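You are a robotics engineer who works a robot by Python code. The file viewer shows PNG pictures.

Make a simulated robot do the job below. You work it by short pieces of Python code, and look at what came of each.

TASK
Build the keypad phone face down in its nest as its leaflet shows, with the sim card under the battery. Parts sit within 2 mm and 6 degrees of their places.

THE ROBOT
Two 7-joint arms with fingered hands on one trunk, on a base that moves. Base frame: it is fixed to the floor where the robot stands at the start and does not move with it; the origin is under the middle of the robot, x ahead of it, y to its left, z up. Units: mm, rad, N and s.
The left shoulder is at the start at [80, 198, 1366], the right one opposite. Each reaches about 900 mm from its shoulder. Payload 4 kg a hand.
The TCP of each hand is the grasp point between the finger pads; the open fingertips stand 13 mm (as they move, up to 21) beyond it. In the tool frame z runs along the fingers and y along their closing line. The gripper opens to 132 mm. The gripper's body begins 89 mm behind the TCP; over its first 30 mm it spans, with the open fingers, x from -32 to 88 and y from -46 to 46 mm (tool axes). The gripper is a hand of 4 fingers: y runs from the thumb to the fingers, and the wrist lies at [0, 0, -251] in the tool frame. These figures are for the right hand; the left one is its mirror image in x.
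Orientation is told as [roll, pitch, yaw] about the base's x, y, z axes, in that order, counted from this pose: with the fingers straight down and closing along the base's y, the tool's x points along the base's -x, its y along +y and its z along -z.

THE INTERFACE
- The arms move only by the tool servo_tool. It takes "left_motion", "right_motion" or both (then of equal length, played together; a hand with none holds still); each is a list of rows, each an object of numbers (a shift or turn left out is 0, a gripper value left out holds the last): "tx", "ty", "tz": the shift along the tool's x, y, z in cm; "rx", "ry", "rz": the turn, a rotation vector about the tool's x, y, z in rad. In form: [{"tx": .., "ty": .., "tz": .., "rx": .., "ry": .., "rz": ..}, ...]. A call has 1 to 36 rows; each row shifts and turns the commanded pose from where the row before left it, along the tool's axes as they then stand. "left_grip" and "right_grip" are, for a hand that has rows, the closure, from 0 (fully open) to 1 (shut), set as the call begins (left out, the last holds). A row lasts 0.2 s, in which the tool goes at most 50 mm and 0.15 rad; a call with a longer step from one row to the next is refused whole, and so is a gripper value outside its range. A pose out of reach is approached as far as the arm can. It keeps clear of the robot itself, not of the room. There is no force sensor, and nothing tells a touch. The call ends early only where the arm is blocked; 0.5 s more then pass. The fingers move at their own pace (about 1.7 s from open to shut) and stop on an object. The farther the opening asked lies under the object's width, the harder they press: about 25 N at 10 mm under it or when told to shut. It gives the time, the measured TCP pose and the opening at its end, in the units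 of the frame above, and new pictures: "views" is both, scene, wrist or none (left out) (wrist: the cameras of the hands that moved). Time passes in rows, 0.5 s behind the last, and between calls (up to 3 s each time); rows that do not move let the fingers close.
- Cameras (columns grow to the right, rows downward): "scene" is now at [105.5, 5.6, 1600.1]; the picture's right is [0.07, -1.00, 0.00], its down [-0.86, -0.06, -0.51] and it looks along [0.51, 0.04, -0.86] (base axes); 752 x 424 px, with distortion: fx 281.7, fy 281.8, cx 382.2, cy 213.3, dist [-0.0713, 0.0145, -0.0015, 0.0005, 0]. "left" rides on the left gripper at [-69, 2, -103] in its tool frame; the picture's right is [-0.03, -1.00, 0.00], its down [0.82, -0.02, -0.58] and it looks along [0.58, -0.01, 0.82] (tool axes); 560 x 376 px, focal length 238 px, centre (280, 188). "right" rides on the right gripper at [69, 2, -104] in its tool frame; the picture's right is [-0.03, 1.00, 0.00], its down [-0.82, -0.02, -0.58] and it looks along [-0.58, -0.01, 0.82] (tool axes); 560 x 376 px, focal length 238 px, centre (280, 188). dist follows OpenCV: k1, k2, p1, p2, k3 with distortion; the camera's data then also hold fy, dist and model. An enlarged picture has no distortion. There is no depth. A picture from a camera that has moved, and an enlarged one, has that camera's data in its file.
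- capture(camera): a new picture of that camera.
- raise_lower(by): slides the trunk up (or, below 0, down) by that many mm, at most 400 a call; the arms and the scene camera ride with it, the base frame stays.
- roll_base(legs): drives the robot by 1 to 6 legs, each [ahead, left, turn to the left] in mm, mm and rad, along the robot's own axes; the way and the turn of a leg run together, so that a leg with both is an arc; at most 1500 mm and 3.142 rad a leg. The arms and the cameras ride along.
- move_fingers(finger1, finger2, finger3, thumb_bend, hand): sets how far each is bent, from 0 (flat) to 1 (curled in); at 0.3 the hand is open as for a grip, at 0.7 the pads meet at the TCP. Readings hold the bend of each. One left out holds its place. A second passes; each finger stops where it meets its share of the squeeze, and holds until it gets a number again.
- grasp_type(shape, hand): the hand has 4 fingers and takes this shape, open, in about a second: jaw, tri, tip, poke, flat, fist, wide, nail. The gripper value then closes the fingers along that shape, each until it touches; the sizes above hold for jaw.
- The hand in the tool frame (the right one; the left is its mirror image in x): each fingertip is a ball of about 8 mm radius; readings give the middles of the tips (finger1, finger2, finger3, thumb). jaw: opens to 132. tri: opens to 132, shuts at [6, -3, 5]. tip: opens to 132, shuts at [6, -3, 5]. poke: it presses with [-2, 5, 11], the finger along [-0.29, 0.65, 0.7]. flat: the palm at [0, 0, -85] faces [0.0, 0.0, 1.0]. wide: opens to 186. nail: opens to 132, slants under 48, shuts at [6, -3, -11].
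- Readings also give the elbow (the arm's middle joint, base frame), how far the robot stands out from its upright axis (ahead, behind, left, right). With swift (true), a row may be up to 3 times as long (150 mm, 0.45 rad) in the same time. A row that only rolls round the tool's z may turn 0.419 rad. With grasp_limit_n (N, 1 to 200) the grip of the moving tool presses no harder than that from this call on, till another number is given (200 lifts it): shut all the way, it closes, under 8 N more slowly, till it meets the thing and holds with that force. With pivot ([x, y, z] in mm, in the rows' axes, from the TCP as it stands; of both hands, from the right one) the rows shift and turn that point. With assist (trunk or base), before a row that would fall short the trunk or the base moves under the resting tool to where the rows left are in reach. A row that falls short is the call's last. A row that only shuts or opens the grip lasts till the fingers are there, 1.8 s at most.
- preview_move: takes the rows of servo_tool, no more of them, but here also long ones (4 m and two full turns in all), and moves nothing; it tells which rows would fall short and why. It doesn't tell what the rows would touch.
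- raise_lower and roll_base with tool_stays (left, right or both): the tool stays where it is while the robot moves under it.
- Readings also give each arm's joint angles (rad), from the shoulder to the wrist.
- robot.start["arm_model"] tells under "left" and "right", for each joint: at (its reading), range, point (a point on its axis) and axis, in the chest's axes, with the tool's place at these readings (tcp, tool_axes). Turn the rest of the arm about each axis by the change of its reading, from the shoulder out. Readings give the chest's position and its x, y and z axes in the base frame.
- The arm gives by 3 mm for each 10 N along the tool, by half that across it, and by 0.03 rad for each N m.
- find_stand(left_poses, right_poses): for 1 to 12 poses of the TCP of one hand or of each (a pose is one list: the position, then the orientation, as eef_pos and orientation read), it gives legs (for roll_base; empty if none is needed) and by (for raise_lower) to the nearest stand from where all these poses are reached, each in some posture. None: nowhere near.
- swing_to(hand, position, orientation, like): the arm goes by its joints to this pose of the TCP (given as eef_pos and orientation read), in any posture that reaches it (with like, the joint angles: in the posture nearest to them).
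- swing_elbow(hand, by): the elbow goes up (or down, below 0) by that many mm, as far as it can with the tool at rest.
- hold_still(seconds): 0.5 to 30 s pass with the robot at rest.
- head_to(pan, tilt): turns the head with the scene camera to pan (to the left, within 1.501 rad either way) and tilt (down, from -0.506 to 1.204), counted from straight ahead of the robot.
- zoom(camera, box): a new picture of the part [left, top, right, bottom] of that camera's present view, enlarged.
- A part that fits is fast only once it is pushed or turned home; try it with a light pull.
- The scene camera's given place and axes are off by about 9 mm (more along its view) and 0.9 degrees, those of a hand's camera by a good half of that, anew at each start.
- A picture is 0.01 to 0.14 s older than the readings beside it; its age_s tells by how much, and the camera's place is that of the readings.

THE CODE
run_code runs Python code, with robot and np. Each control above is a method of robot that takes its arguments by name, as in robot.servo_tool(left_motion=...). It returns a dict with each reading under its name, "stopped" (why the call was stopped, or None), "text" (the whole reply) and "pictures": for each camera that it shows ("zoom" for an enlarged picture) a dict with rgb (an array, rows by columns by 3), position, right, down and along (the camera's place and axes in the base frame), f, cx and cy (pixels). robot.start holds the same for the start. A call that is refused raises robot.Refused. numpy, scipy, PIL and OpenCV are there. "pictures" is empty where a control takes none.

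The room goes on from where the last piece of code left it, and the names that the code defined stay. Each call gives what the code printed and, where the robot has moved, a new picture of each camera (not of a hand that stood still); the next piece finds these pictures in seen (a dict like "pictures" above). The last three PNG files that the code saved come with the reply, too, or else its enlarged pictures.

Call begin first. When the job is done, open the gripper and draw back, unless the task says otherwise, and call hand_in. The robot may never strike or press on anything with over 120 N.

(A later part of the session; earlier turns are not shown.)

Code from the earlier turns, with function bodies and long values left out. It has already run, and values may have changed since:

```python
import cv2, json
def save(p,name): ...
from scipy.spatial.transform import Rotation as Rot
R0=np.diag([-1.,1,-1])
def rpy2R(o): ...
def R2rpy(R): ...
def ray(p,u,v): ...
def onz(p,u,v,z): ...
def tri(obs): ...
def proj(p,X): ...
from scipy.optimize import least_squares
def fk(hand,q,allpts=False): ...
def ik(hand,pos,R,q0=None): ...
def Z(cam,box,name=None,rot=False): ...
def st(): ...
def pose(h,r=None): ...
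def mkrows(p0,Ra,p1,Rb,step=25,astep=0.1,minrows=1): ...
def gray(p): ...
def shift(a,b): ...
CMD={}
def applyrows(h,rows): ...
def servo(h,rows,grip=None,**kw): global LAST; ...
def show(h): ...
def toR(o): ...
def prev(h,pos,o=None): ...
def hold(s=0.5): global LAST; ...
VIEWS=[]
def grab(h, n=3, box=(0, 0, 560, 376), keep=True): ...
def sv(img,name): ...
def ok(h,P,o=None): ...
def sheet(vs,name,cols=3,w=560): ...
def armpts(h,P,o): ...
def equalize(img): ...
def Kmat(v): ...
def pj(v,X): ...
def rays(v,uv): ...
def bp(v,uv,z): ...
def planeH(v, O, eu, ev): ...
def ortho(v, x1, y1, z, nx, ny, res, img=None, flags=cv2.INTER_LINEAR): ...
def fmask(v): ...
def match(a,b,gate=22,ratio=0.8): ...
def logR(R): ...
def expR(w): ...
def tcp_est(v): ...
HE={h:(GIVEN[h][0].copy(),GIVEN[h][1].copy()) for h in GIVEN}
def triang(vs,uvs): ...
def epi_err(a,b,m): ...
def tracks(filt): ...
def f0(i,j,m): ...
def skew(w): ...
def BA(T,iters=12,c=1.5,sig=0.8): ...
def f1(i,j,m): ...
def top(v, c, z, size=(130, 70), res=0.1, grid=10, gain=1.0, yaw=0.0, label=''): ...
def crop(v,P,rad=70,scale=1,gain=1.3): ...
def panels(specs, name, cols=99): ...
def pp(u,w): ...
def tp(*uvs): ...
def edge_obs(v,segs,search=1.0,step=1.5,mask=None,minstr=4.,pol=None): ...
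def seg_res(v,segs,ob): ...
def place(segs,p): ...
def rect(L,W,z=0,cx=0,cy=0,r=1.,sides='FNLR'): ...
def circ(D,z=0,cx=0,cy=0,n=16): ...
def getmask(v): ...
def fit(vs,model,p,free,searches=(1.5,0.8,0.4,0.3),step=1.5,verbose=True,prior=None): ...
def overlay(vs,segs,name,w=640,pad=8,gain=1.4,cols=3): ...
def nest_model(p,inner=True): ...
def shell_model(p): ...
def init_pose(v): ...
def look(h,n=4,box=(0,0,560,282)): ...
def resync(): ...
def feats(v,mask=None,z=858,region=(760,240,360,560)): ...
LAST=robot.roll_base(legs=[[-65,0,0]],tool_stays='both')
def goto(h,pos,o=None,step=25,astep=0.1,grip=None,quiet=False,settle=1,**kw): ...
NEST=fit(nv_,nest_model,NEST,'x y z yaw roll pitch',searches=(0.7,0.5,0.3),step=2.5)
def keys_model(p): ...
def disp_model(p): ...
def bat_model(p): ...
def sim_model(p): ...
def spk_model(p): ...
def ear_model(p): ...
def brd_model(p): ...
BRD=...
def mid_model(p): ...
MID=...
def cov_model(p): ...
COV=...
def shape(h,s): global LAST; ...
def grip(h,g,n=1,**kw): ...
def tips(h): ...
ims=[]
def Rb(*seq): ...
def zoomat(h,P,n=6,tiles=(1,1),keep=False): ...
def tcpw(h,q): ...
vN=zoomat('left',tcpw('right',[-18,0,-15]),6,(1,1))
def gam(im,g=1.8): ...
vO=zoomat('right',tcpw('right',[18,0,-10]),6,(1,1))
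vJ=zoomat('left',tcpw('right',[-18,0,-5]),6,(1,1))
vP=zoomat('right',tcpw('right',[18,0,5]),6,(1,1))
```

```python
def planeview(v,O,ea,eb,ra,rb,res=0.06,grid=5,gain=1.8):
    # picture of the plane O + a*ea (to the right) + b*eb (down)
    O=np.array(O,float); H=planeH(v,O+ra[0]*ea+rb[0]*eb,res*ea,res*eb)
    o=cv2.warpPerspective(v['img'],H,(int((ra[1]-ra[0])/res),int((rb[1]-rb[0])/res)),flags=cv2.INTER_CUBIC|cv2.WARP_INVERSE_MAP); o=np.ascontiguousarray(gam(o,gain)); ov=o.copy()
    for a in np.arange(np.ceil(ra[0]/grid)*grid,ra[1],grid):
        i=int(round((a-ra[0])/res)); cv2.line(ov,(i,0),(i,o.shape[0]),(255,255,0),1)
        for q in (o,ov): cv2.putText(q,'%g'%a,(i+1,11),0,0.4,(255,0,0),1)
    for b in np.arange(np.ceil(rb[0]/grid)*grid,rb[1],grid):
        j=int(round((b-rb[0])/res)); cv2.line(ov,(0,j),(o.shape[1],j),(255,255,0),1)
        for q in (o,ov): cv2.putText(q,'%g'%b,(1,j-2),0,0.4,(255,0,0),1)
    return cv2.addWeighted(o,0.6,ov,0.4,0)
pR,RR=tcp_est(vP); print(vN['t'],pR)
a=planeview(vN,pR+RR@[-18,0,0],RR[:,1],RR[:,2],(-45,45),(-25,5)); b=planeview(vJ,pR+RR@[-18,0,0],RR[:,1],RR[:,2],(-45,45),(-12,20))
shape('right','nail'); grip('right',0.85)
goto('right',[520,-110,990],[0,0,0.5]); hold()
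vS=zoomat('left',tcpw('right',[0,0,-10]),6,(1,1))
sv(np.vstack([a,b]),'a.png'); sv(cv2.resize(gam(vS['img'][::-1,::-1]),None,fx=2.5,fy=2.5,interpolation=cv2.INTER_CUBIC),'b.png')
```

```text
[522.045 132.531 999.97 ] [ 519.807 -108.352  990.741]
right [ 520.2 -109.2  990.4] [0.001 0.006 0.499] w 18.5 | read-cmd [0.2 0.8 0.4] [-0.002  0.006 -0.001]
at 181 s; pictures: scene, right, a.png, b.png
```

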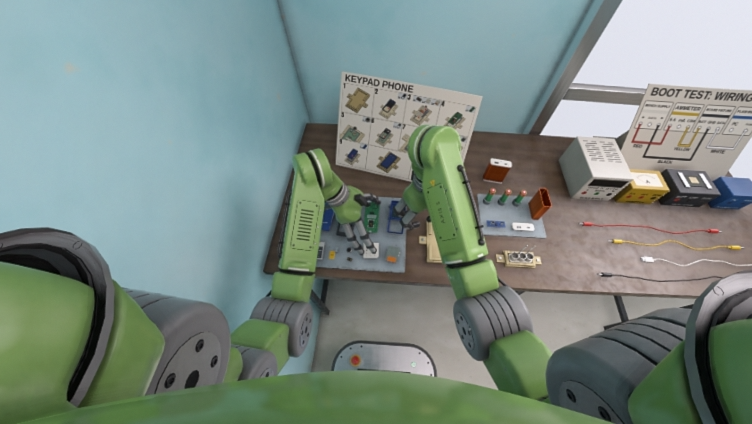

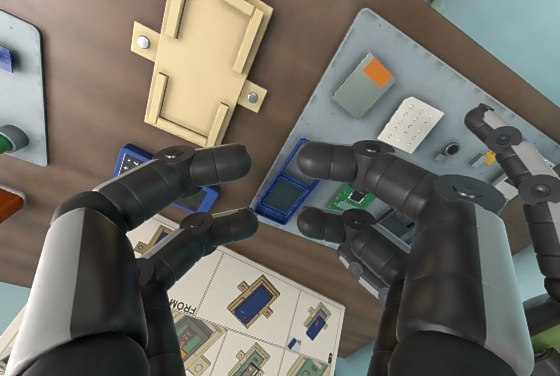

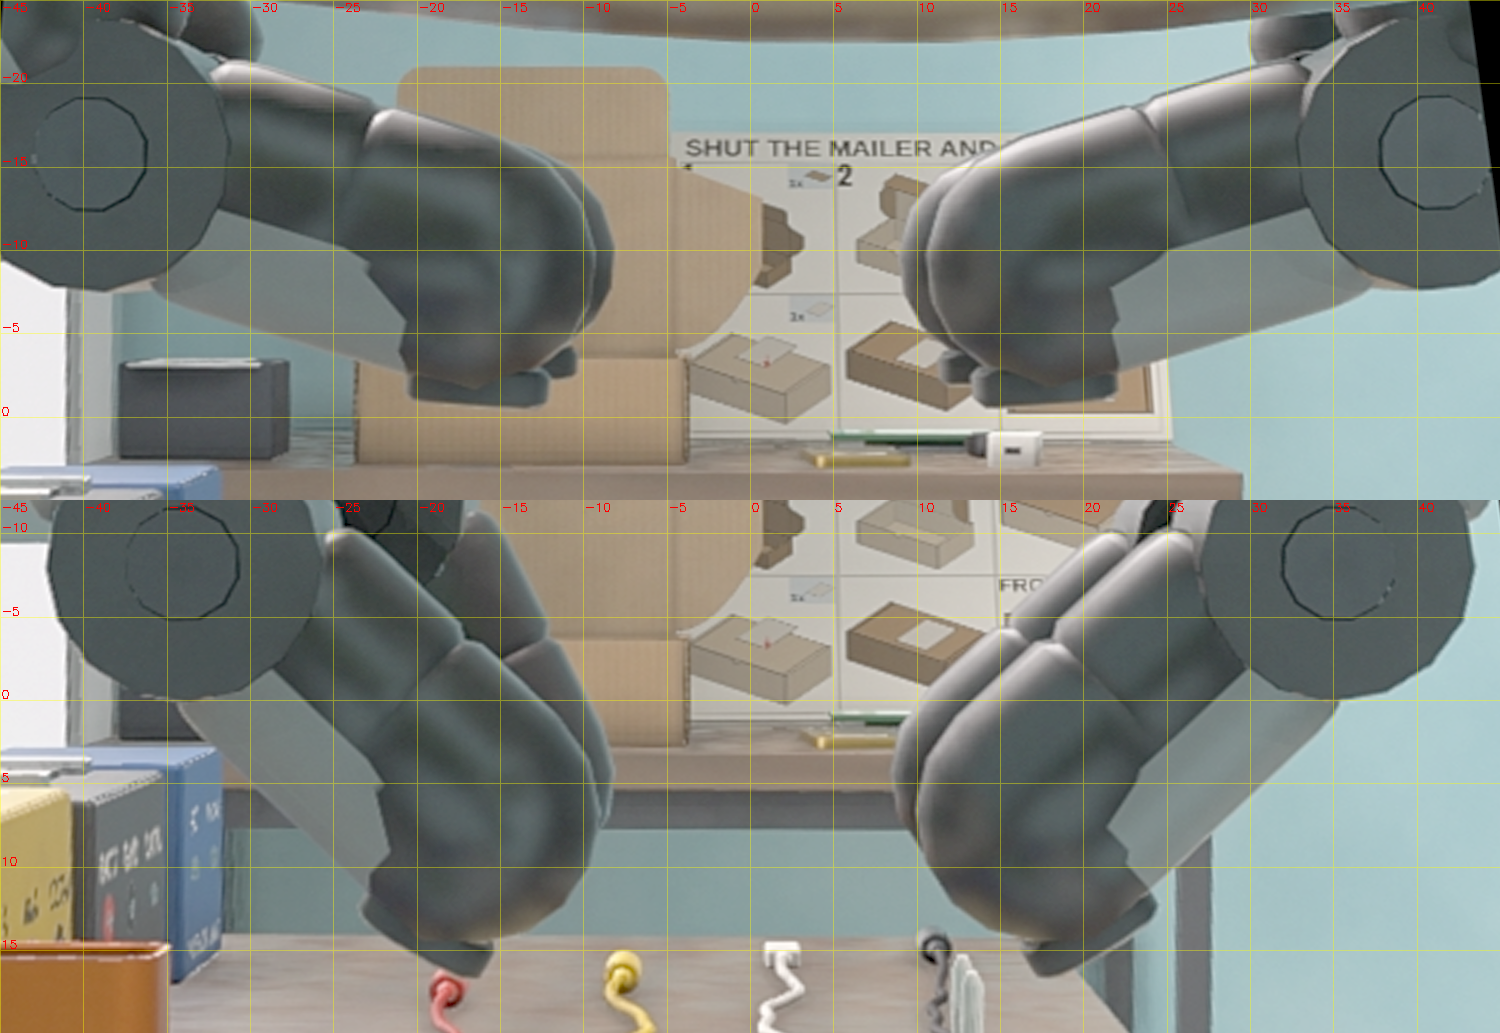

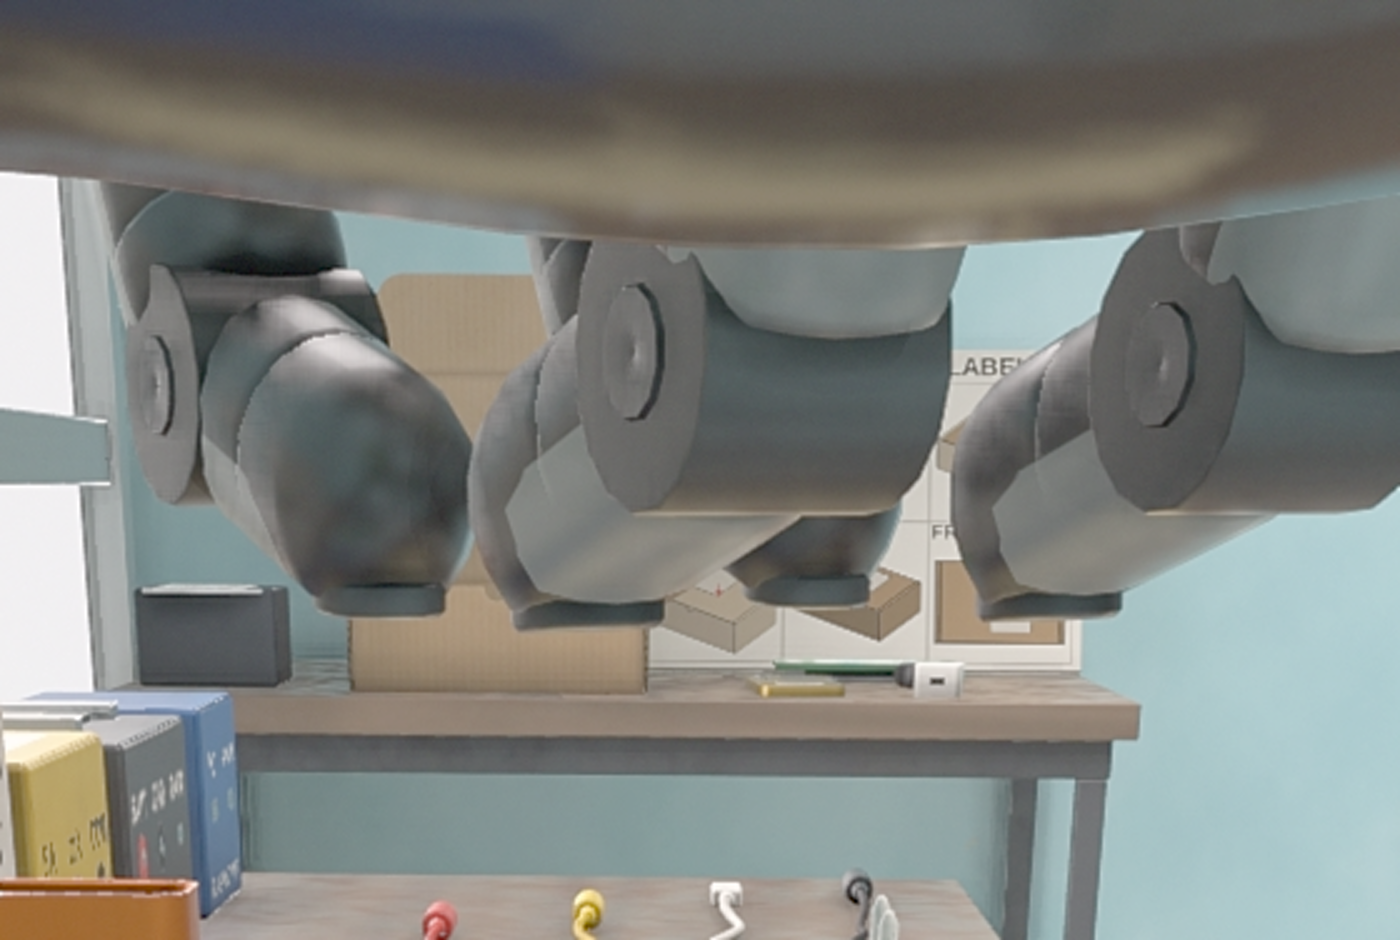

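```python
def chain(tp_,shp):
    out=[]
    for t in tp_:
        s=np.sign(t[1]); x=np.sign(t[0])*18; a=abs(t[1]); z=t[2]
        k=np.clip((5-z)/15.8,0,1)
        D=np.array([x,s*(a+16+5.5*k),z-13+7*k]); P=np.array([x,s*(min(a,45)*0.62+33+8*k),z-44+7*k]); M=np.array([x,s*32,-92])
        T_=np.array([x,s*a,z]); N=T_+np.array([0,s*(2-3*k),7.5])
        out.append((N,5.5))
        for A,B,r1,r2 in ((T_,D,8.3,9.5),(D,P,11,12),(P,M,14,16)):
            for u in np.linspace(0,1,9): out.append((A+u*(B-A),r1+u*(r2-r1)))
    return out
def handmask(v,margin=0.8):
    m=np.full(v['img'].shape[:2],255,np.uint8)
    for h,(p,R,tp_) in v['hands'].items():
        if h==v['h']: t,Rh=HE[h]; R=v['R']@Rh.T; p=v['t']-R@t
        for c,r in chain(tp_,None):
            P=p+R@c; d=P-v['t']; L=np.linalg.norm(d); r=r+margin+(0 if h==v['h'] else 1.0)
            if d@v['R'][:,2]<r+3: continue
            n=d/L; a=np.cross(n,[0.3,0.5,0.8]); a/=np.linalg.norm(a); b=np.cross(n,a); th=np.linspace(0,2*np.pi,20)[:,None]
            Q=P+r*L/np.sqrt(L*L-r*r)*(np.cos(th)*a+np.sin(th)*b)
            if ((Q-v['t'])@v['R'][:,2]).min()<2: continue
            cv2.fillConvexPoly(m,np.clip(pj(v,Q),-2e4,2e4).astype(np.int32),0)
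    return m
NV=[100]
def look(h,n=4,box=(0,0,560,282)):
    v=grab(h,n,box,keep=False); v['img']=equalize(v['img']); init_pose(v); v['id']=NV[0]; NV[0]+=1
    v['hands']={k:(*pose(k),tips(k)) for k in ('left','right')}; v['mask']=handmask(v); v['t0']=v['t'].copy(); v['R0']=v['R'].copy()
    return v
def boxof(h,pts,n=4,pad=4):
    pos,R=pose(h); t,Rh=HE[h]; u=pj(dict(R=R@Rh,t=pos+R@t,K=np.array([237.9,280,188])),np.array(pts).reshape(-1,3))
    lo=np.clip(u.min(0)-pad,0,[559,375]); hi=np.clip(u.max(0)+pad,1,[560,376]); tw,th=560/n,376/n
    k=np.ceil((hi-lo)/[tw,th]); o=np.clip(np.round((lo+hi)/2-k*[tw/2,th/2]),0,np.floor([560,376]-k*[tw,th]))
    return (o[0],o[1],o[0]+k[0]*tw,o[1]+k[1]*th)
def lookat(h,pts,n=4): return look(h,n,boxof(h,pts,n))
def gradimgs(v):
    if 'gx' not in v:
        if 'fimg' not in v: v['fimg']=np.sqrt(v['img'].astype(np.float32)*255)
        b=cv2.GaussianBlur(v['fimg'],(0,0),1.3); gx=cv2.Sobel(b,cv2.CV_32F,1,0)/8; gy=cv2.Sobel(b,cv2.CV_32F,0,1)/8
        v['gx']=np.stack([(gx*gx).mean(2),(gx*gy).mean(2),(gy*gy).mean(2)],-1)*(getmask(v)>0)[...,None]
    return v['gx']
def samples(segs,step=2.):
    P=[];Tn=[]
    for A,B in segs:
        n=max(1,int(np.linalg.norm(B-A)/step)); s=(np.arange(n)+0.5)/n; P.append(A+s[:,None]*(B-A)); Tn.append(np.tile((B-A)/np.linalg.norm(B-A),(n,1)))
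    return np.vstack(P),np.vstack(Tn)
def score(v,P,Tn,D,cap=4.):
    G=gradimgs(v); u0=pj(v,P); tg=pj(v,P+0.3*Tn)-u0; tg/=np.linalg.norm(tg,axis=1,keepdims=True); nx,ny=tg[:,1],-tg[:,0]; out=[]
    for i in range(0,len(D),500):
        u=pj(v,(P[None]+D[i:i+500,None]).reshape(-1,3)).reshape(-1,len(P),2).astype(np.float32)
        g=cv2.remap(G,u[...,0],u[...,1],cv2.INTER_LINEAR); e=np.sqrt(np.maximum(g[...,0]*nx*nx+2*g[...,1]*nx*ny+g[...,2]*ny*ny,0))
        out.append((e/(e+cap)).sum(1))
    return np.concatenate(out)
def grid3(r,st):
    ax=[np.arange(-np.floor(a/st+1e-6),np.floor(a/st+1e-6)+1)*st for a in r]; return np.stack(np.meshgrid(*ax,indexing='ij'),-1).reshape(-1,3)
def camtcp(v):
    t,Rh=HE[v['h']]; R=v['R']@Rh.T; return v['t']-R@t,R
def loc(v,segs,rng=2.1,searches=(0.7,0.4,0.3),verbose=True,step=1.5):
    segs=np.array(segs); P,Tn=samples(segs,2.5); D=grid3((rng,)*3,0.3); s=score(v,P,Tn,D); v['t']=v['t']-D[s.argmax()]
    for se in searches:
        ob=edge_obs(v,segs,se,step,getmask(v)); t0_,R0_=v['t'].copy(),v['R'].copy()
        def f(x):
            w=dict(K=v['K'],t=t0_+x[:3],R=R0_@expR(x[3:]*0.01))
            return np.r_[seg_res(w,segs,ob),(w['t']-v['t0'])*0.1,logR(v['R0'].T@w['R'])*60]
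        s_=least_squares(f,np.zeros(6),loss='cauchy',f_scale=max(0.06,se/5)); v['t']=t0_+s_.x[:3]; v['R']=R0_@expR(s_.x[3:]*0.01)
    p,R=camtcp(v); r=np.abs(s_.fun[:-6])
    if verbose: print(v['h'],v['id'],'TCP',p.round(2),R2rpy(R).round(4).tolist(),'vs cmd',(p-v['cmd'][0]).round(2),'n',len(r),'med',np.median(r).round(3),'inl',(r<0.12).mean().round(2))
    return p,R
def NS(inner=True): return place(nest_model(NEST,inner),NEST)
def masked(v): 
    o=gam(v['img'],1.3).copy(); c,_=cv2.findContours(v['mask'],cv2.RETR_LIST,cv2.CHAIN_APPROX_NONE); cv2.drawContours(o,c,-1,(0,255,0),1); return o
NX,NY,NZ=NEST['x'],NEST['y'],NEST['z']
goto('left',[520,120,960],Rb(('z',1.57)))
grip('right',0.655)
goto('right',[NX+38,NY,900],[0,0,0]); goto('right',[NX+38,NY,869],[0,0,0],step=10); hold()
v=lookat('right',NS()); loc(v,NS()); sv(masked(v),'a.png'); overlay([v],NS(),'b.png',w=900)
```

```text
left [519.  119.6 957.3] [-0.001 -0.002  1.572] w 131.9 | read-cmd [-1.  -0.4 -2.7] [ 0.002 -0.001  0.002]
right [ 563.1 -183.1  899.2] [0.002 0.004 0.001] w 43.7 | read-cmd [ 1.4  1.5 -0.8] [0.002 0.004 0.001]
right [ 561.4 -182.   871.1] [0.002 0.004 0.003] w 43.7 | read-cmd [-0.3  2.6  2.1] [0.002 0.004 0.003]
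right 100 TCP [ 560.53 -181.86  869.81] [0.0017, 0.004, 0.003] vs cmd [-1.15  2.73  0.81] n 388 med 0.019 inl 0.8
at 186 s; pictures: scene, right, left, a.png, b.png
```

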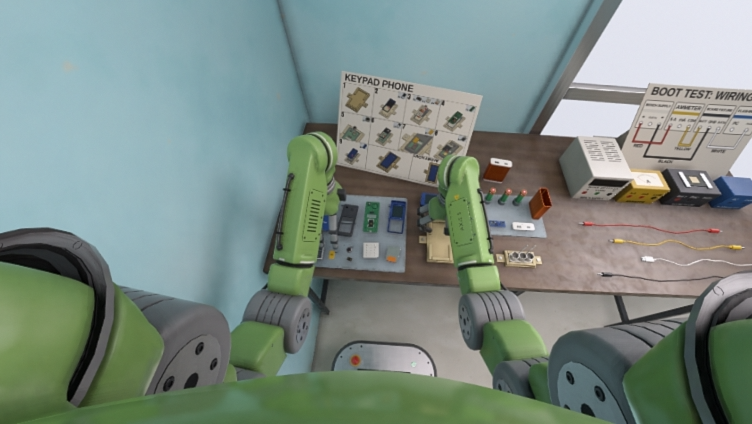

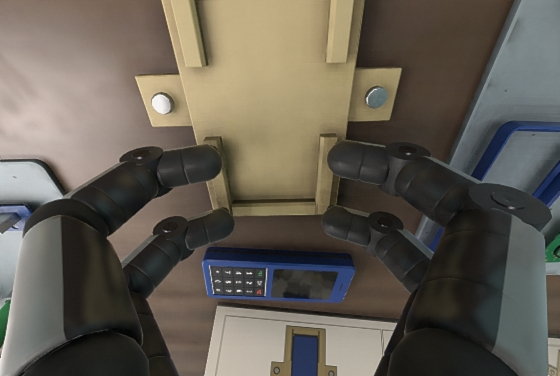

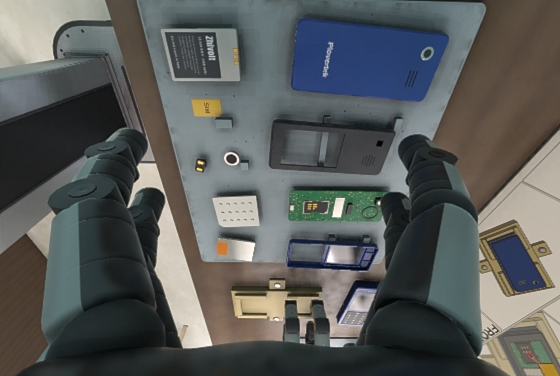

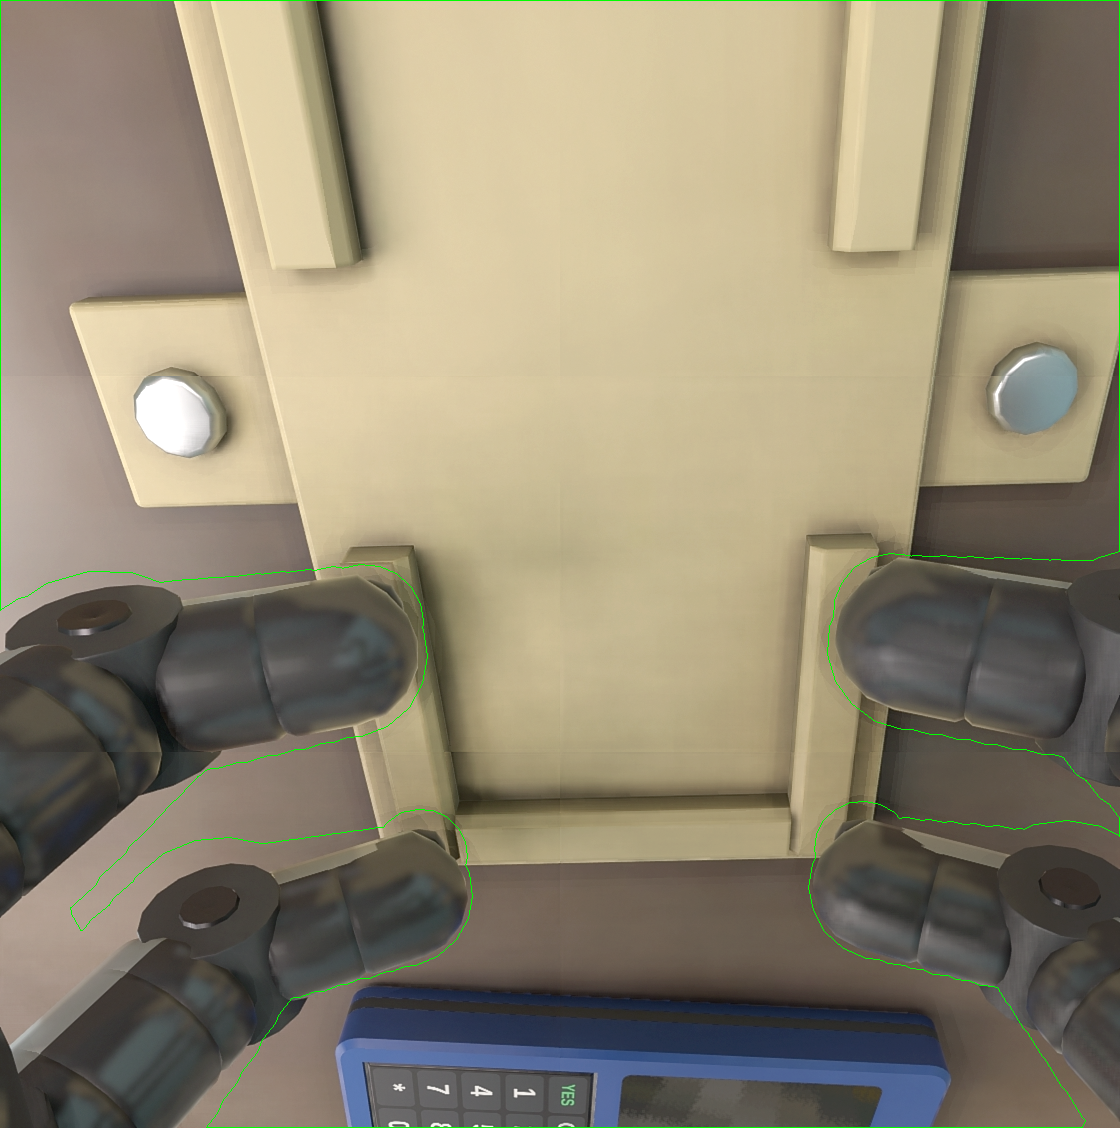

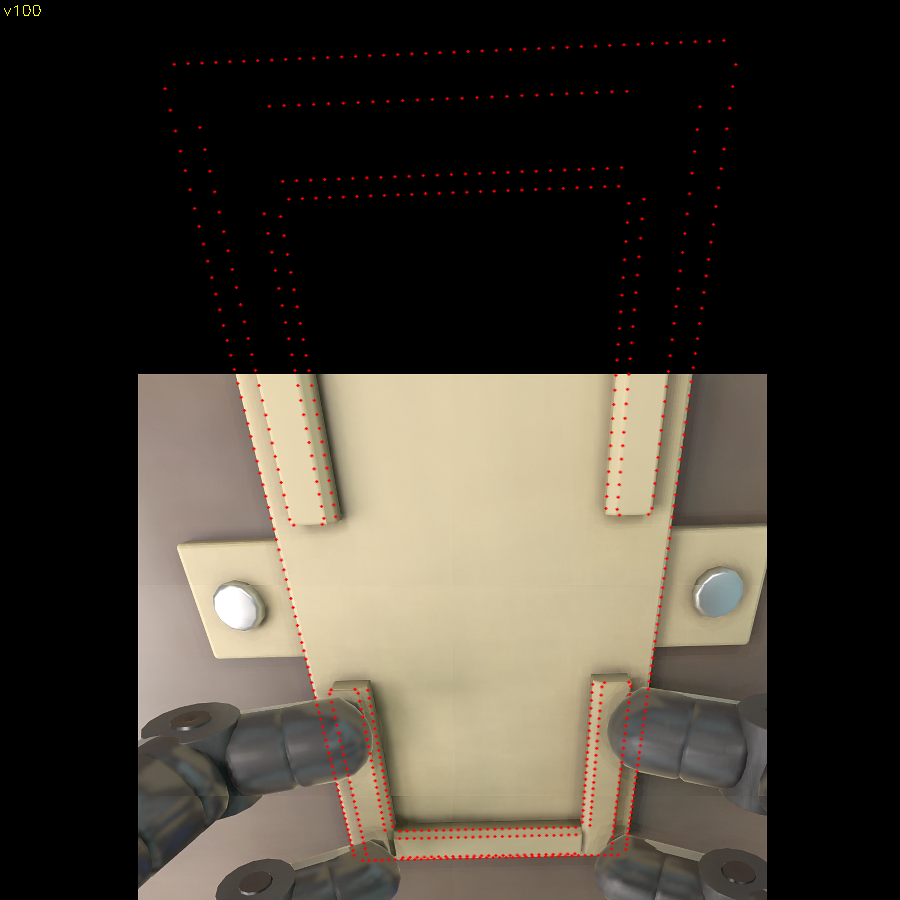

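```python
def sync(v):
    p,R=camtcp(v); CMD[v['h']]=[p.copy(),R.copy()]
sync(v)
goto('left',[560,-20,930],Rb(('z',1.57),('x',-0.2)))
goto('left',[560,-50,900],Rb(('z',1.57),('x',-0.45)))
goto('right',[NX+38,NY,865.5],[0,0,0],step=5); hold()
def tipshift(v0,v1):
    out=[]
    for t in v0['hands'][v0['h']][2]:
        p,R=camtcp(v0); u=pj(v0,p+R@t)[0]; r=int(11*v0['K'][0]/np.linalg.norm(p+R@t-v0['t'])); s=1 if u[0]>v0['K'][1] else -1
        x0=int(u[0]+s*r*0.9); y0=int(u[1]); r2=int(r*0.45)
        a=v0['img'][y0-r2:y0+r2,x0-r:x0+r,1].astype(np.float32); b=v1['img'][y0-r2-15:y0+r2+15,x0-r-15:x0+r+15,1].astype(np.float32)
        try: c=cv2.matchTemplate(b,a,cv2.TM_CCOEFF_NORMED); j,i=np.unravel_index(c.argmax(),c.shape); out.append((int(i)-15,int(j)-15))
        except Exception: out.append(None)
    return out
TT=[]
for k in range(8):
    if k: goto('right',CMD['right'][0]+[0,0,-0.6],quiet=True); hold()
    v=look('right',4,(140,0,420,282)); print(round(CMD['right'][0][2],1),end=' '); loc(v,NS()); TT.append(v); print('   ',tipshift(TT[0],v),tips('right')[:,2])
    if k in (2,7):
        w=lookat('left',NS(),5); loc(w,NS()); TT[-1]['w']=w
sv(np.vstack([planeview(TT[k]['w'],[0,NY+33,0],np.array([-1.,0,0]),np.array([0,0,-1.]),(-600,-520),(-880,-855)) for k in (2,7)]),'a.png')
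```

```text
left [559.3 -19.  928.1] [-0.005  0.199  1.569] w 131.9 | read-cmd [-0.7  1.  -1.9] [ 0.001 -0.005 -0.   ]
left [556.  -48.7 896.6] [0.005 0.451 1.574] w 131.9 | read-cmd [-4.   1.3 -3.4] [-0.001  0.005  0.002]
right [ 563.9 -186.   864.5] [-0.007 -0.004  0.003] w 43.7 | read-cmd [ 2.2 -1.4 -1. ] [-0.007 -0.004  0.003]
865.5 right 101 TCP [ 562.51 -185.32  865.58] [-0.0064, -0.0045, 0.003] vs cmd [ 0.82 -0.73  0.08] n 359 med 0.022 inl 0.84
    [(0, 0), (0, 0), (0, 0), (0, 0)] [-12.1 -11.3 -10.8 -11. ]
864.9 right 102 TCP [ 562.47 -185.51  864.87] [-0.0067, -0.0045, 0.003] vs cmd [ 0.79 -0.92 -0.03] n 358 med 0.024 inl 0.82
    [(0, 0), (0, 0), (0, 0), (0, 0)] [-12.1 -11.3 -10.8 -11. ]
864.3 right 103 TCP [ 563.29 -186.38  863.71] [-0.0065, -0.0042, 0.003] vs cmd [ 1.61 -1.79 -0.59] n 365 med 0.024 inl 0.82
    [(0, 0), (0, 0), (0, 0), (0, 0)] [-12.1 -11.3 -10.8 -11. ]
left 104 TCP [557.07 -47.52 897.33] [0.0023, 0.452, 1.5738] vs cmd [-2.93  2.48 -2.67] n 428 med 0.057 inl 0.67
863.7 right 105 TCP [ 563.26 -186.59  862.93] [-0.0062, -0.0042, 0.003] vs cmd [ 1.58 -2.   -0.77] n 371 med 0.025 inl 0.78
    [(0, 0), (0, 0), (0, 0), (0, 0)] [-12.1 -11.3 -10.8 -11. ]
863.1 right 106 TCP [ 562.21 -186.87  862.16] [-0.0065, -0.0041, 0.003] vs cmd [ 0.53 -2.28 -0.94] n 371 med 0.022 inl 0.77
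    [(0, 0), (0, 0), (0, 0), (0, 0)] [-12.1 -11.3 -10.8 -11. ]
862.5 right 107 TCP [ 562.19 -186.88  862.2 ] [-0.0066, -0.0042, 0.003] vs cmd [ 0.5  -2.29 -0.3 ] n 370 med 0.023 inl 0.77
    [(0, 0), (0, 0), (0, 0), (0, 0)] [-12.1 -11.3 -10.8 -11. ]
861.9 right 108 TCP [ 561.99 -186.27  861.82] [-0.007, -0.0042, 0.003] vs cmd [ 0.31 -1.68 -0.08] n 368 med 0.022 inl 0.79
    [(0, 0), (0, 0), (0, 0), (0, 0)] [-10.6 -11.3 -10.8 -11. ]
861.3 right 109 TCP [ 562.07 -186.4   861.13] [-0.0058, -0.0053, 0.0029] vs cmd [ 0.38 -1.81 -0.17] n 371 med 0.023 inl 0.77
    [(2, 2), (0, 1), (0, 1), (0, 0)] [-11.1 -12.  -10.8 -11. ]
left 110 TCP [556.99 -47.36 897.39] [0.0022, 0.4519, 1.5739] vs cmd [-3.01  2.64 -2.61] n 422 med 0.052 inl 0.66
at 199 s; pictures: scene, right, left, a.png
```

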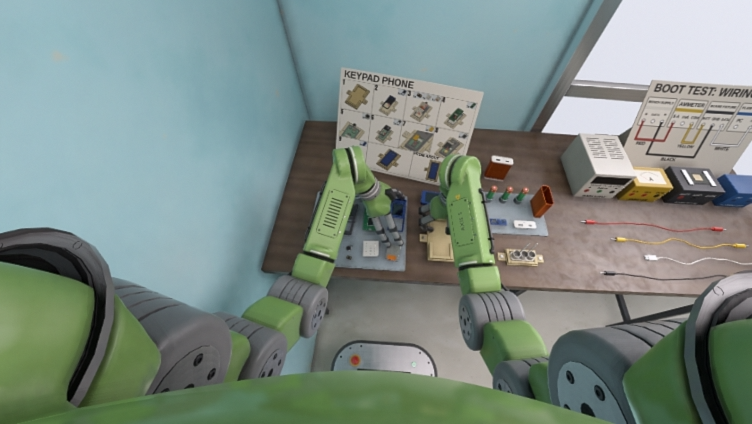

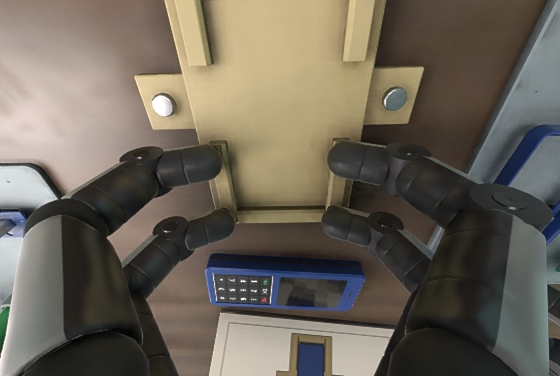

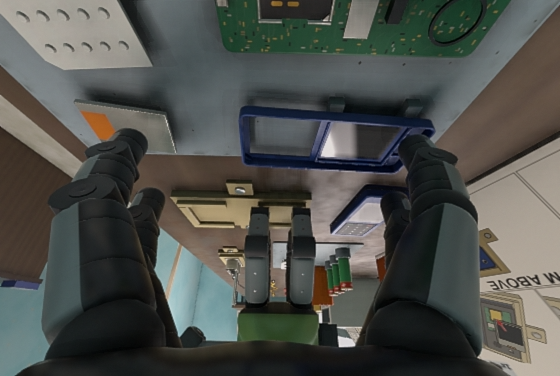

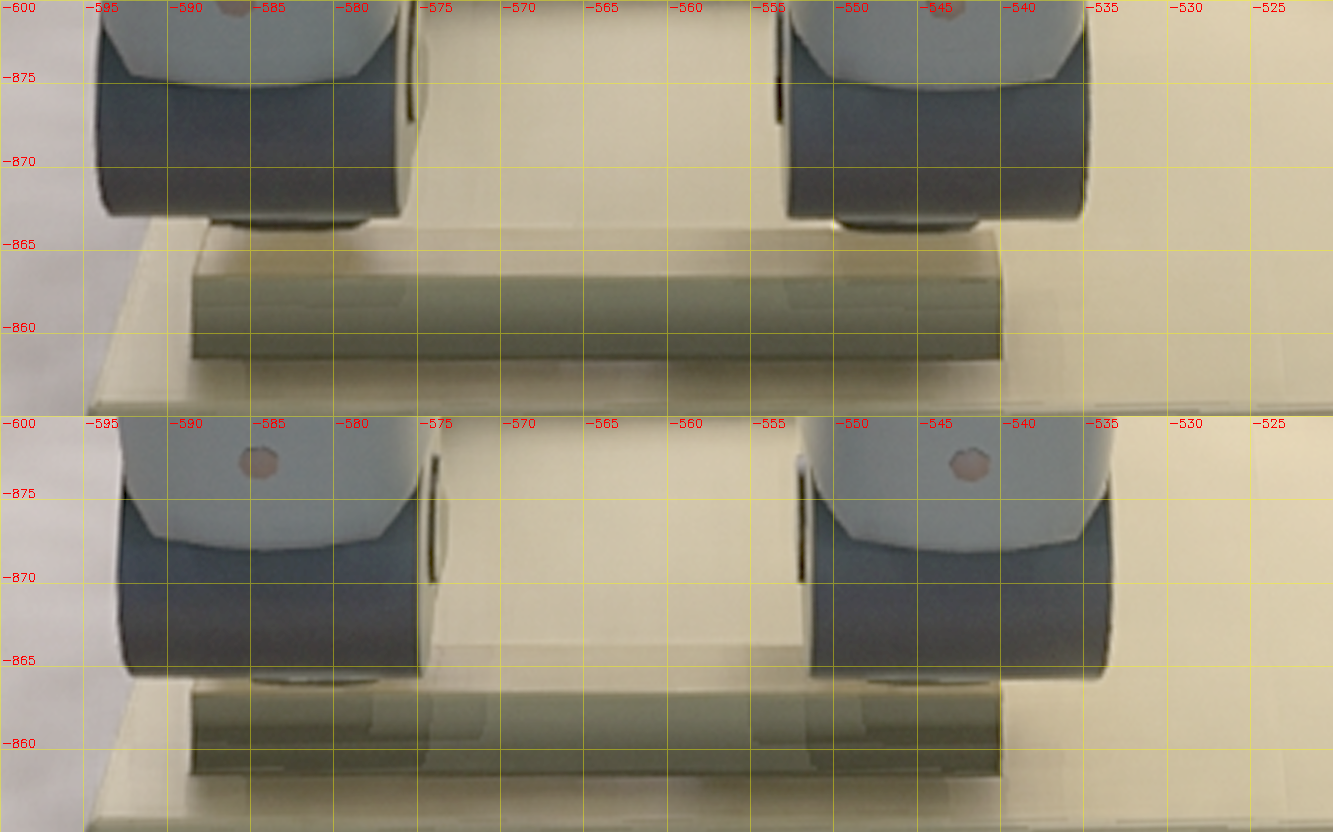

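```python
NAILZ={'right':-1.7}
goto('right',[NX+20,NY,872],[0,0,0],step=5); hold()
def meas(h='right'):
    v=look(h,2,(140,0,420,188)); return loc(v,NS(),verbose=False)
def rep(tag):
    p,R=meas(); print(tag,(p-CMD['right'][0]).round(2),(R2rpy(R)*1e3).round(1),LAST['right_joint angles'],LAST['chest position'][2]); return p
rep('start')
B=np.array([NX+20,NY,872.])
for k in range(4):
    goto('right',B+[0,0,6],quiet=True,settle=2); goto('right',B,step=2,quiet=True); rep('from above'); 
hold(2); rep('after hold')
for d in ([.3,0,0],)*6+([-.3,0,0],)*6+([0,.3,0],)*6+([0,-.3,0],)*6:
    goto('right',CMD['right'][0]+d,quiet=True,settle=2); p,R=meas(); print((CMD['right'][0]-B).round(2),(p-B).round(2),(R2rpy(R)*1e3).round(1))
```

```text
right [ 543.7 -186.6  871.1] [-0.005 -0.006  0.003] w 44.3 | read-cmd [ 0.  -2.  -0.9] [-0.005 -0.006  0.003]
start [ 0.11 -2.21 -1.68] [-5.4 -4.6  3. ] [-0.136, -0.131, 0.66, 1.299, 2.293, 2.302, 0.867] 1373.0
from above [ 0.23 -2.27 -2.15] [-4.8 -5.1  3. ] [-0.134, -0.129, 0.665, 1.311, 2.271, 2.335, 0.843] 1366.9
from above [ 0.93 -2.94 -1.58] [-5.2 -4.   3. ] [-0.134, -0.126, 0.663, 1.309, 2.271, 2.334, 0.845] 1366.9
from above [-0.08 -1.24 -1.03] [-5.8 -4.4  3. ] [-0.138, -0.127, 0.665, 1.312, 2.267, 2.339, 0.845] 1366.9
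from above [ 0.88 -1.72 -0.4 ] [-6.3 -4.3  3.1] [-0.136, -0.126, 0.667, 1.311, 2.265, 2.342, 0.84] 1366.9
after hold [ 0.81 -1.68 -0.21] [-5.3 -5.7  3.2] [-0.136, -0.127, 0.667, 1.312, 2.265, 2.342, 0.84] 1366.9
[0.3 0.  0. ] [ 0.4  -1.78 -0.92] [-5.1 -5.5  3.2]
[0.6 0.  0. ] [ 0.25 -1.79 -0.88] [-4.9 -6.4  3.5]
[0.9 0.  0. ] [ 1.68 -0.95 -1.62] [-4.9 -4.7  2.8]
[1.2 0.  0. ] [ 1.62 -1.18 -1.34] [-5.  -4.7  3.1]
[1.5 0.  0. ] [ 0.44 -1.19 -1.36] [-5.1 -4.3  3.1]
[1.8 0.  0. ] [ 2.65 -1.27 -2.11] [-5.2 -4.3  3. ]
[1.5 0.  0. ] [ 2.5  -1.53 -0.67] [-6.1 -4.8  3. ]
[1.2 0.  0. ] [ 1.49 -1.84 -0.32] [-6.1 -5.1  3.1]
[0.9 0.  0. ] [ 1.38 -0.93 -1.02] [-5. -5.  3.]
[0.6 0.  0. ] [ 1.35 -1.01 -1.09] [-5.1 -4.5  3. ]
[0.3 0.  0. ] [ 0.35 -1.32 -1.58] [-5.7 -4.5  3.1]
[0. 0. 0.] [ 0.35 -1.43 -1.5 ] [-5.5 -4.5  3.1]
[0.  0.3 0. ] [ 0.36 -1.43 -1.5 ] [-5.6 -4.4  3.2]
[0.  0.6 0. ] [ 0.37 -1.43 -1.5 ] [-5.6 -4.4  3.1]
[0.  0.9 0. ] [ 0.24 -0.56 -2.11] [-5.  -4.9  3. ]
[0.  1.2 0. ] [ 0.05  0.02 -1.38] [-5.5 -6.5  3.1]
[0.  1.5 0. ] [ 0.05  0.02 -1.37] [-5.2 -6.9  3.3]
[0.  1.8 0. ] [-0.01  0.84 -2.14] [-5.6 -4.8  2.9]
[0.  1.5 0. ] [-0.09  0.59 -1.79] [-5.7 -5.7  3.3]
[0.  1.2 0. ] [-0.06  0.61 -1.81] [-5.7 -5.2  3.1]
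[0.  0.9 0. ] [-0.04 -0.61 -1.5 ] [-5.4 -5.2  3.4]
[0.  0.6 0. ] [-0.03 -0.76 -2.17] [-5.5 -4.9  3.1]
[0.  0.3 0. ] [-0.05 -1.02 -1.76] [-6.2 -4.6  3.3]
[0. 0. 0.] [-0.13 -1.53 -1.05] [-6.6 -4.5  3.3]
at 226 s; pictures: scene, right, 890_zoom.png, 892_zoom.png, 894_zoom.png
```

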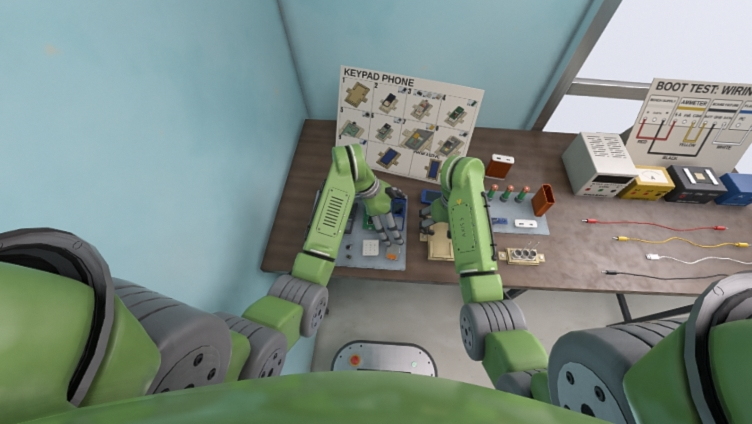

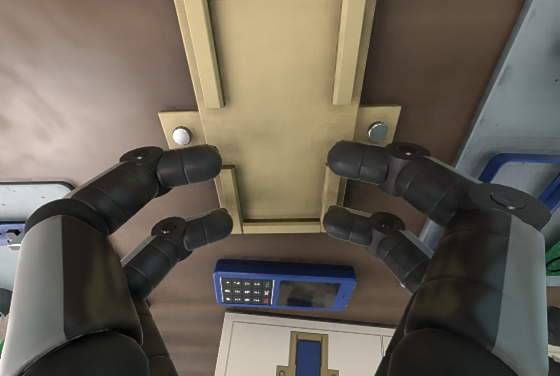

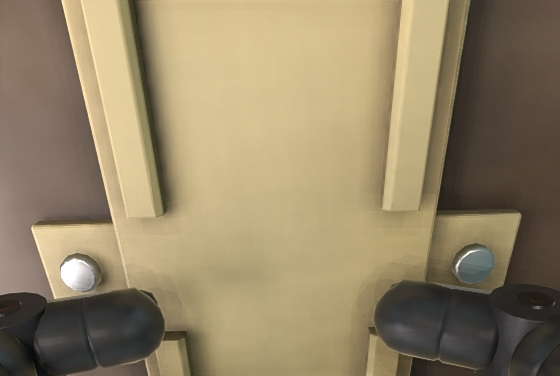

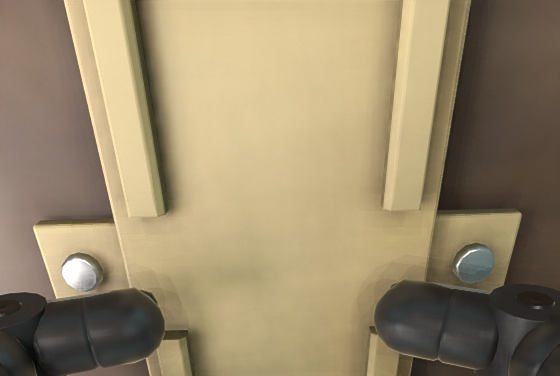

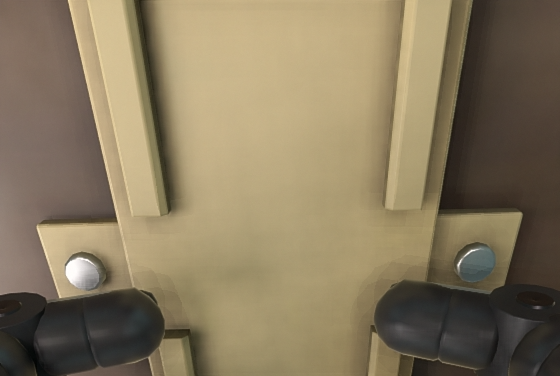

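```python
def trunk(by):
    global LAST
    LAST=robot.raise_lower(by=float(by))
    if LAST['stopped']: print('STOPPED',LAST['stopped'])
    for h in CMD: CMD[h][0]=CMD[h][0]+[0,0,by]
goto('left',[560,-30,930],Rb(('z',1.57),('x',-0.3)))
rep('start')
for by in (5,-2,-2,-1,-1,-0.5,-0.5,2,10,-10):
    try:
        trunk(by); rep('by %g'%by)
    except robot.Refused as e_: print(by,e_)
hold(1); rep('hold')
grip('right',0.7); rep('grip')
grip('right',0.655); rep('grip')
sv(np.zeros((8,8,3),np.uint8),'n.png')
```

```text
left [556.2 -29.4 930.1] [-0.002  0.305  1.573] w 131.9 | read-cmd [-3.8  0.6  0.1] [-0.005 -0.002  0.004]
start [-0.18 -1.75 -0.89] [-5.7 -5.7  3.3] [-0.136, -0.129, 0.665, 1.314, 2.265, 2.34, 0.841] 1366.9
by 5 [-1.23 -1.9  -0.73] [-6.1 -3.6  2.9] [-0.136, -0.134, 0.675, 1.309, 2.267, 2.34, 0.841] 1370.0
by -2 [-0.16 -2.08 -0.73] [-5.8 -3.3  2.8] [-0.136, -0.133, 0.672, 1.309, 2.271, 2.334, 0.845] 1369.9
by -2 [-0.16 -1.69 -0.87] [-5.7 -4.5  2.9] [-0.138, -0.133, 0.672, 1.309, 2.269, 2.337, 0.845] 1367.6
by -1 [-0.19 -1.62 -0.45] [-5.5 -4.9  3. ] [-0.138, -0.133, 0.67, 1.309, 2.271, 2.334, 0.846] 1367.7
by -1 [-0.24 -1.88 -0.28] [-6.7 -4.6  3.3] [-0.136, -0.131, 0.665, 1.316, 2.265, 2.342, 0.84] 1365.6
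by -0.5 [-0.28 -2.19 -0.66] [-6.1 -4.6  2.9] [-0.136, -0.129, 0.663, 1.316, 2.267, 2.339, 0.841] 1365.8
by -0.5 [-0.4  -1.9  -0.52] [-6.  -4.4  2.9] [-0.138, -0.129, 0.66, 1.316, 2.269, 2.335, 0.846] 1365.8
by 2 [-0.46 -1.9  -0.67] [-6.4 -5.3  3.5] [-0.136, -0.131, 0.667, 1.318, 2.264, 2.344, 0.838] 1365.8
by 10 [-0.22 -2.24 -1.14] [-5.6 -4.6  3.1] [-0.136, -0.136, 0.682, 1.311, 2.26, 2.349, 0.834] 1373.6
by -10 [-0.28 -1.64 -1.19] [-5.6 -4.2  2.8] [-0.136, -0.134, 0.675, 1.306, 2.271, 2.334, 0.846] 1365.8
hold [-0.19 -1.73 -0.83] [-5.8 -4.7  3.1] [-0.136, -0.134, 0.675, 1.306, 2.271, 2.334, 0.846] 1365.9
grip [-0.15 -1.72 -0.73] [-5.9 -6.9  3.4] [-0.136, -0.134, 0.675, 1.306, 2.271, 2.334, 0.846] 1365.9
grip [-0.15 -1.73 -0.8 ] [-5.7 -5.7  3.2] [-0.136, -0.134, 0.675, 1.306, 2.271, 2.334, 0.846] 1365.9
at 237 s; pictures: scene, left, n.png
```

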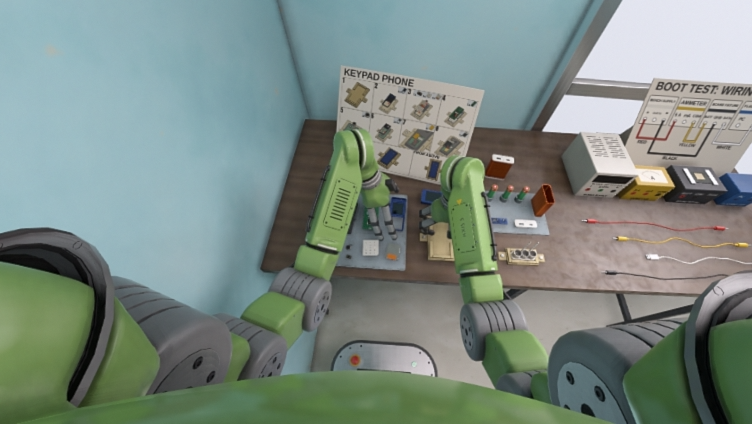

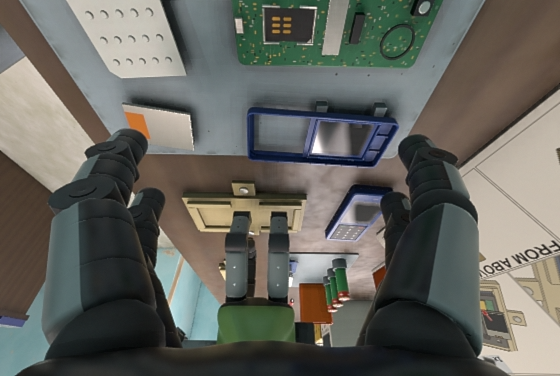

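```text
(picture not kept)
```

```python
def ballfit(v,verbose=True):
    # fit the silhouettes of the four tip balls (inner half), z fixed to the shape's value
    p,R=camtcp(v); out=[]
    for t in v['hands'][v['h']][2]:
        s=np.sign(t[1]); c=np.array([np.sign(t[0])*18,t[1],-10.8 if t[2]<-8 else t[2]])
        def sil(x):
            P=p+R@(c+[x[0],x[1],0]); d=P-v['t']; L=np.linalg.norm(d); n=d/L; a=-s*R[:,1]; a=a-n*(a@n); a/=np.linalg.norm(a); b=np.cross(n,a); r=x[2]
            th=np.linspace(-1.25,1.25,15)[:,None]; Q=P+r*L/np.sqrt(L*L-r*r)*(np.cos(th)*a+np.sin(th)*b); return np.stack([Q[:-1],Q[1:]],1)
        x=np.array([0,0,7.6])
        for se in (1.6,0.8,0.5):
            ob=edge_obs(v,sil(x),se,0.7,None)
            x=least_squares(lambda x:np.r_[seg_res(v,sil(x),ob),(x[2]-7.6)*1.0],x,loss='cauchy',f_scale=0.15).x
        out.append([c[0]+x[0],c[1]+x[1],c[2],x[2]])
    out=np.array(out)
    if verbose: print(out.round(2).tolist())
    return out
for v in TT[:3]: ballfit(v)
p,R=camtcp(TT[0]); sv(planeview(TT[0],p+R@[0,0,-10.8],R[:,1],-R[:,0],(-45,45),(-35,35),res=0.08),'a.png')
```

```text
[[18.27, 29.92, -10.8, 7.57], [-18.35, 30.5, -10.8, 8.14], [-18.38, -30.5, -10.8, 7.74], [18.29, -30.94, -10.8, 7.9]]
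[[18.26, 29.96, -10.8, 7.59], [-18.35, 30.44, -10.8, 8.1], [-18.39, -30.53, -10.8, 7.77], [18.29, -30.96, -10.8, 7.91]]
[[18.25, 29.98, -10.8, 7.59], [-18.46, 30.43, -10.8, 8.04], [-18.27, -30.66, -10.8, 7.92], [18.31, -30.9, -10.8, 7.87]]
at 237 s; pictures: a.png
```

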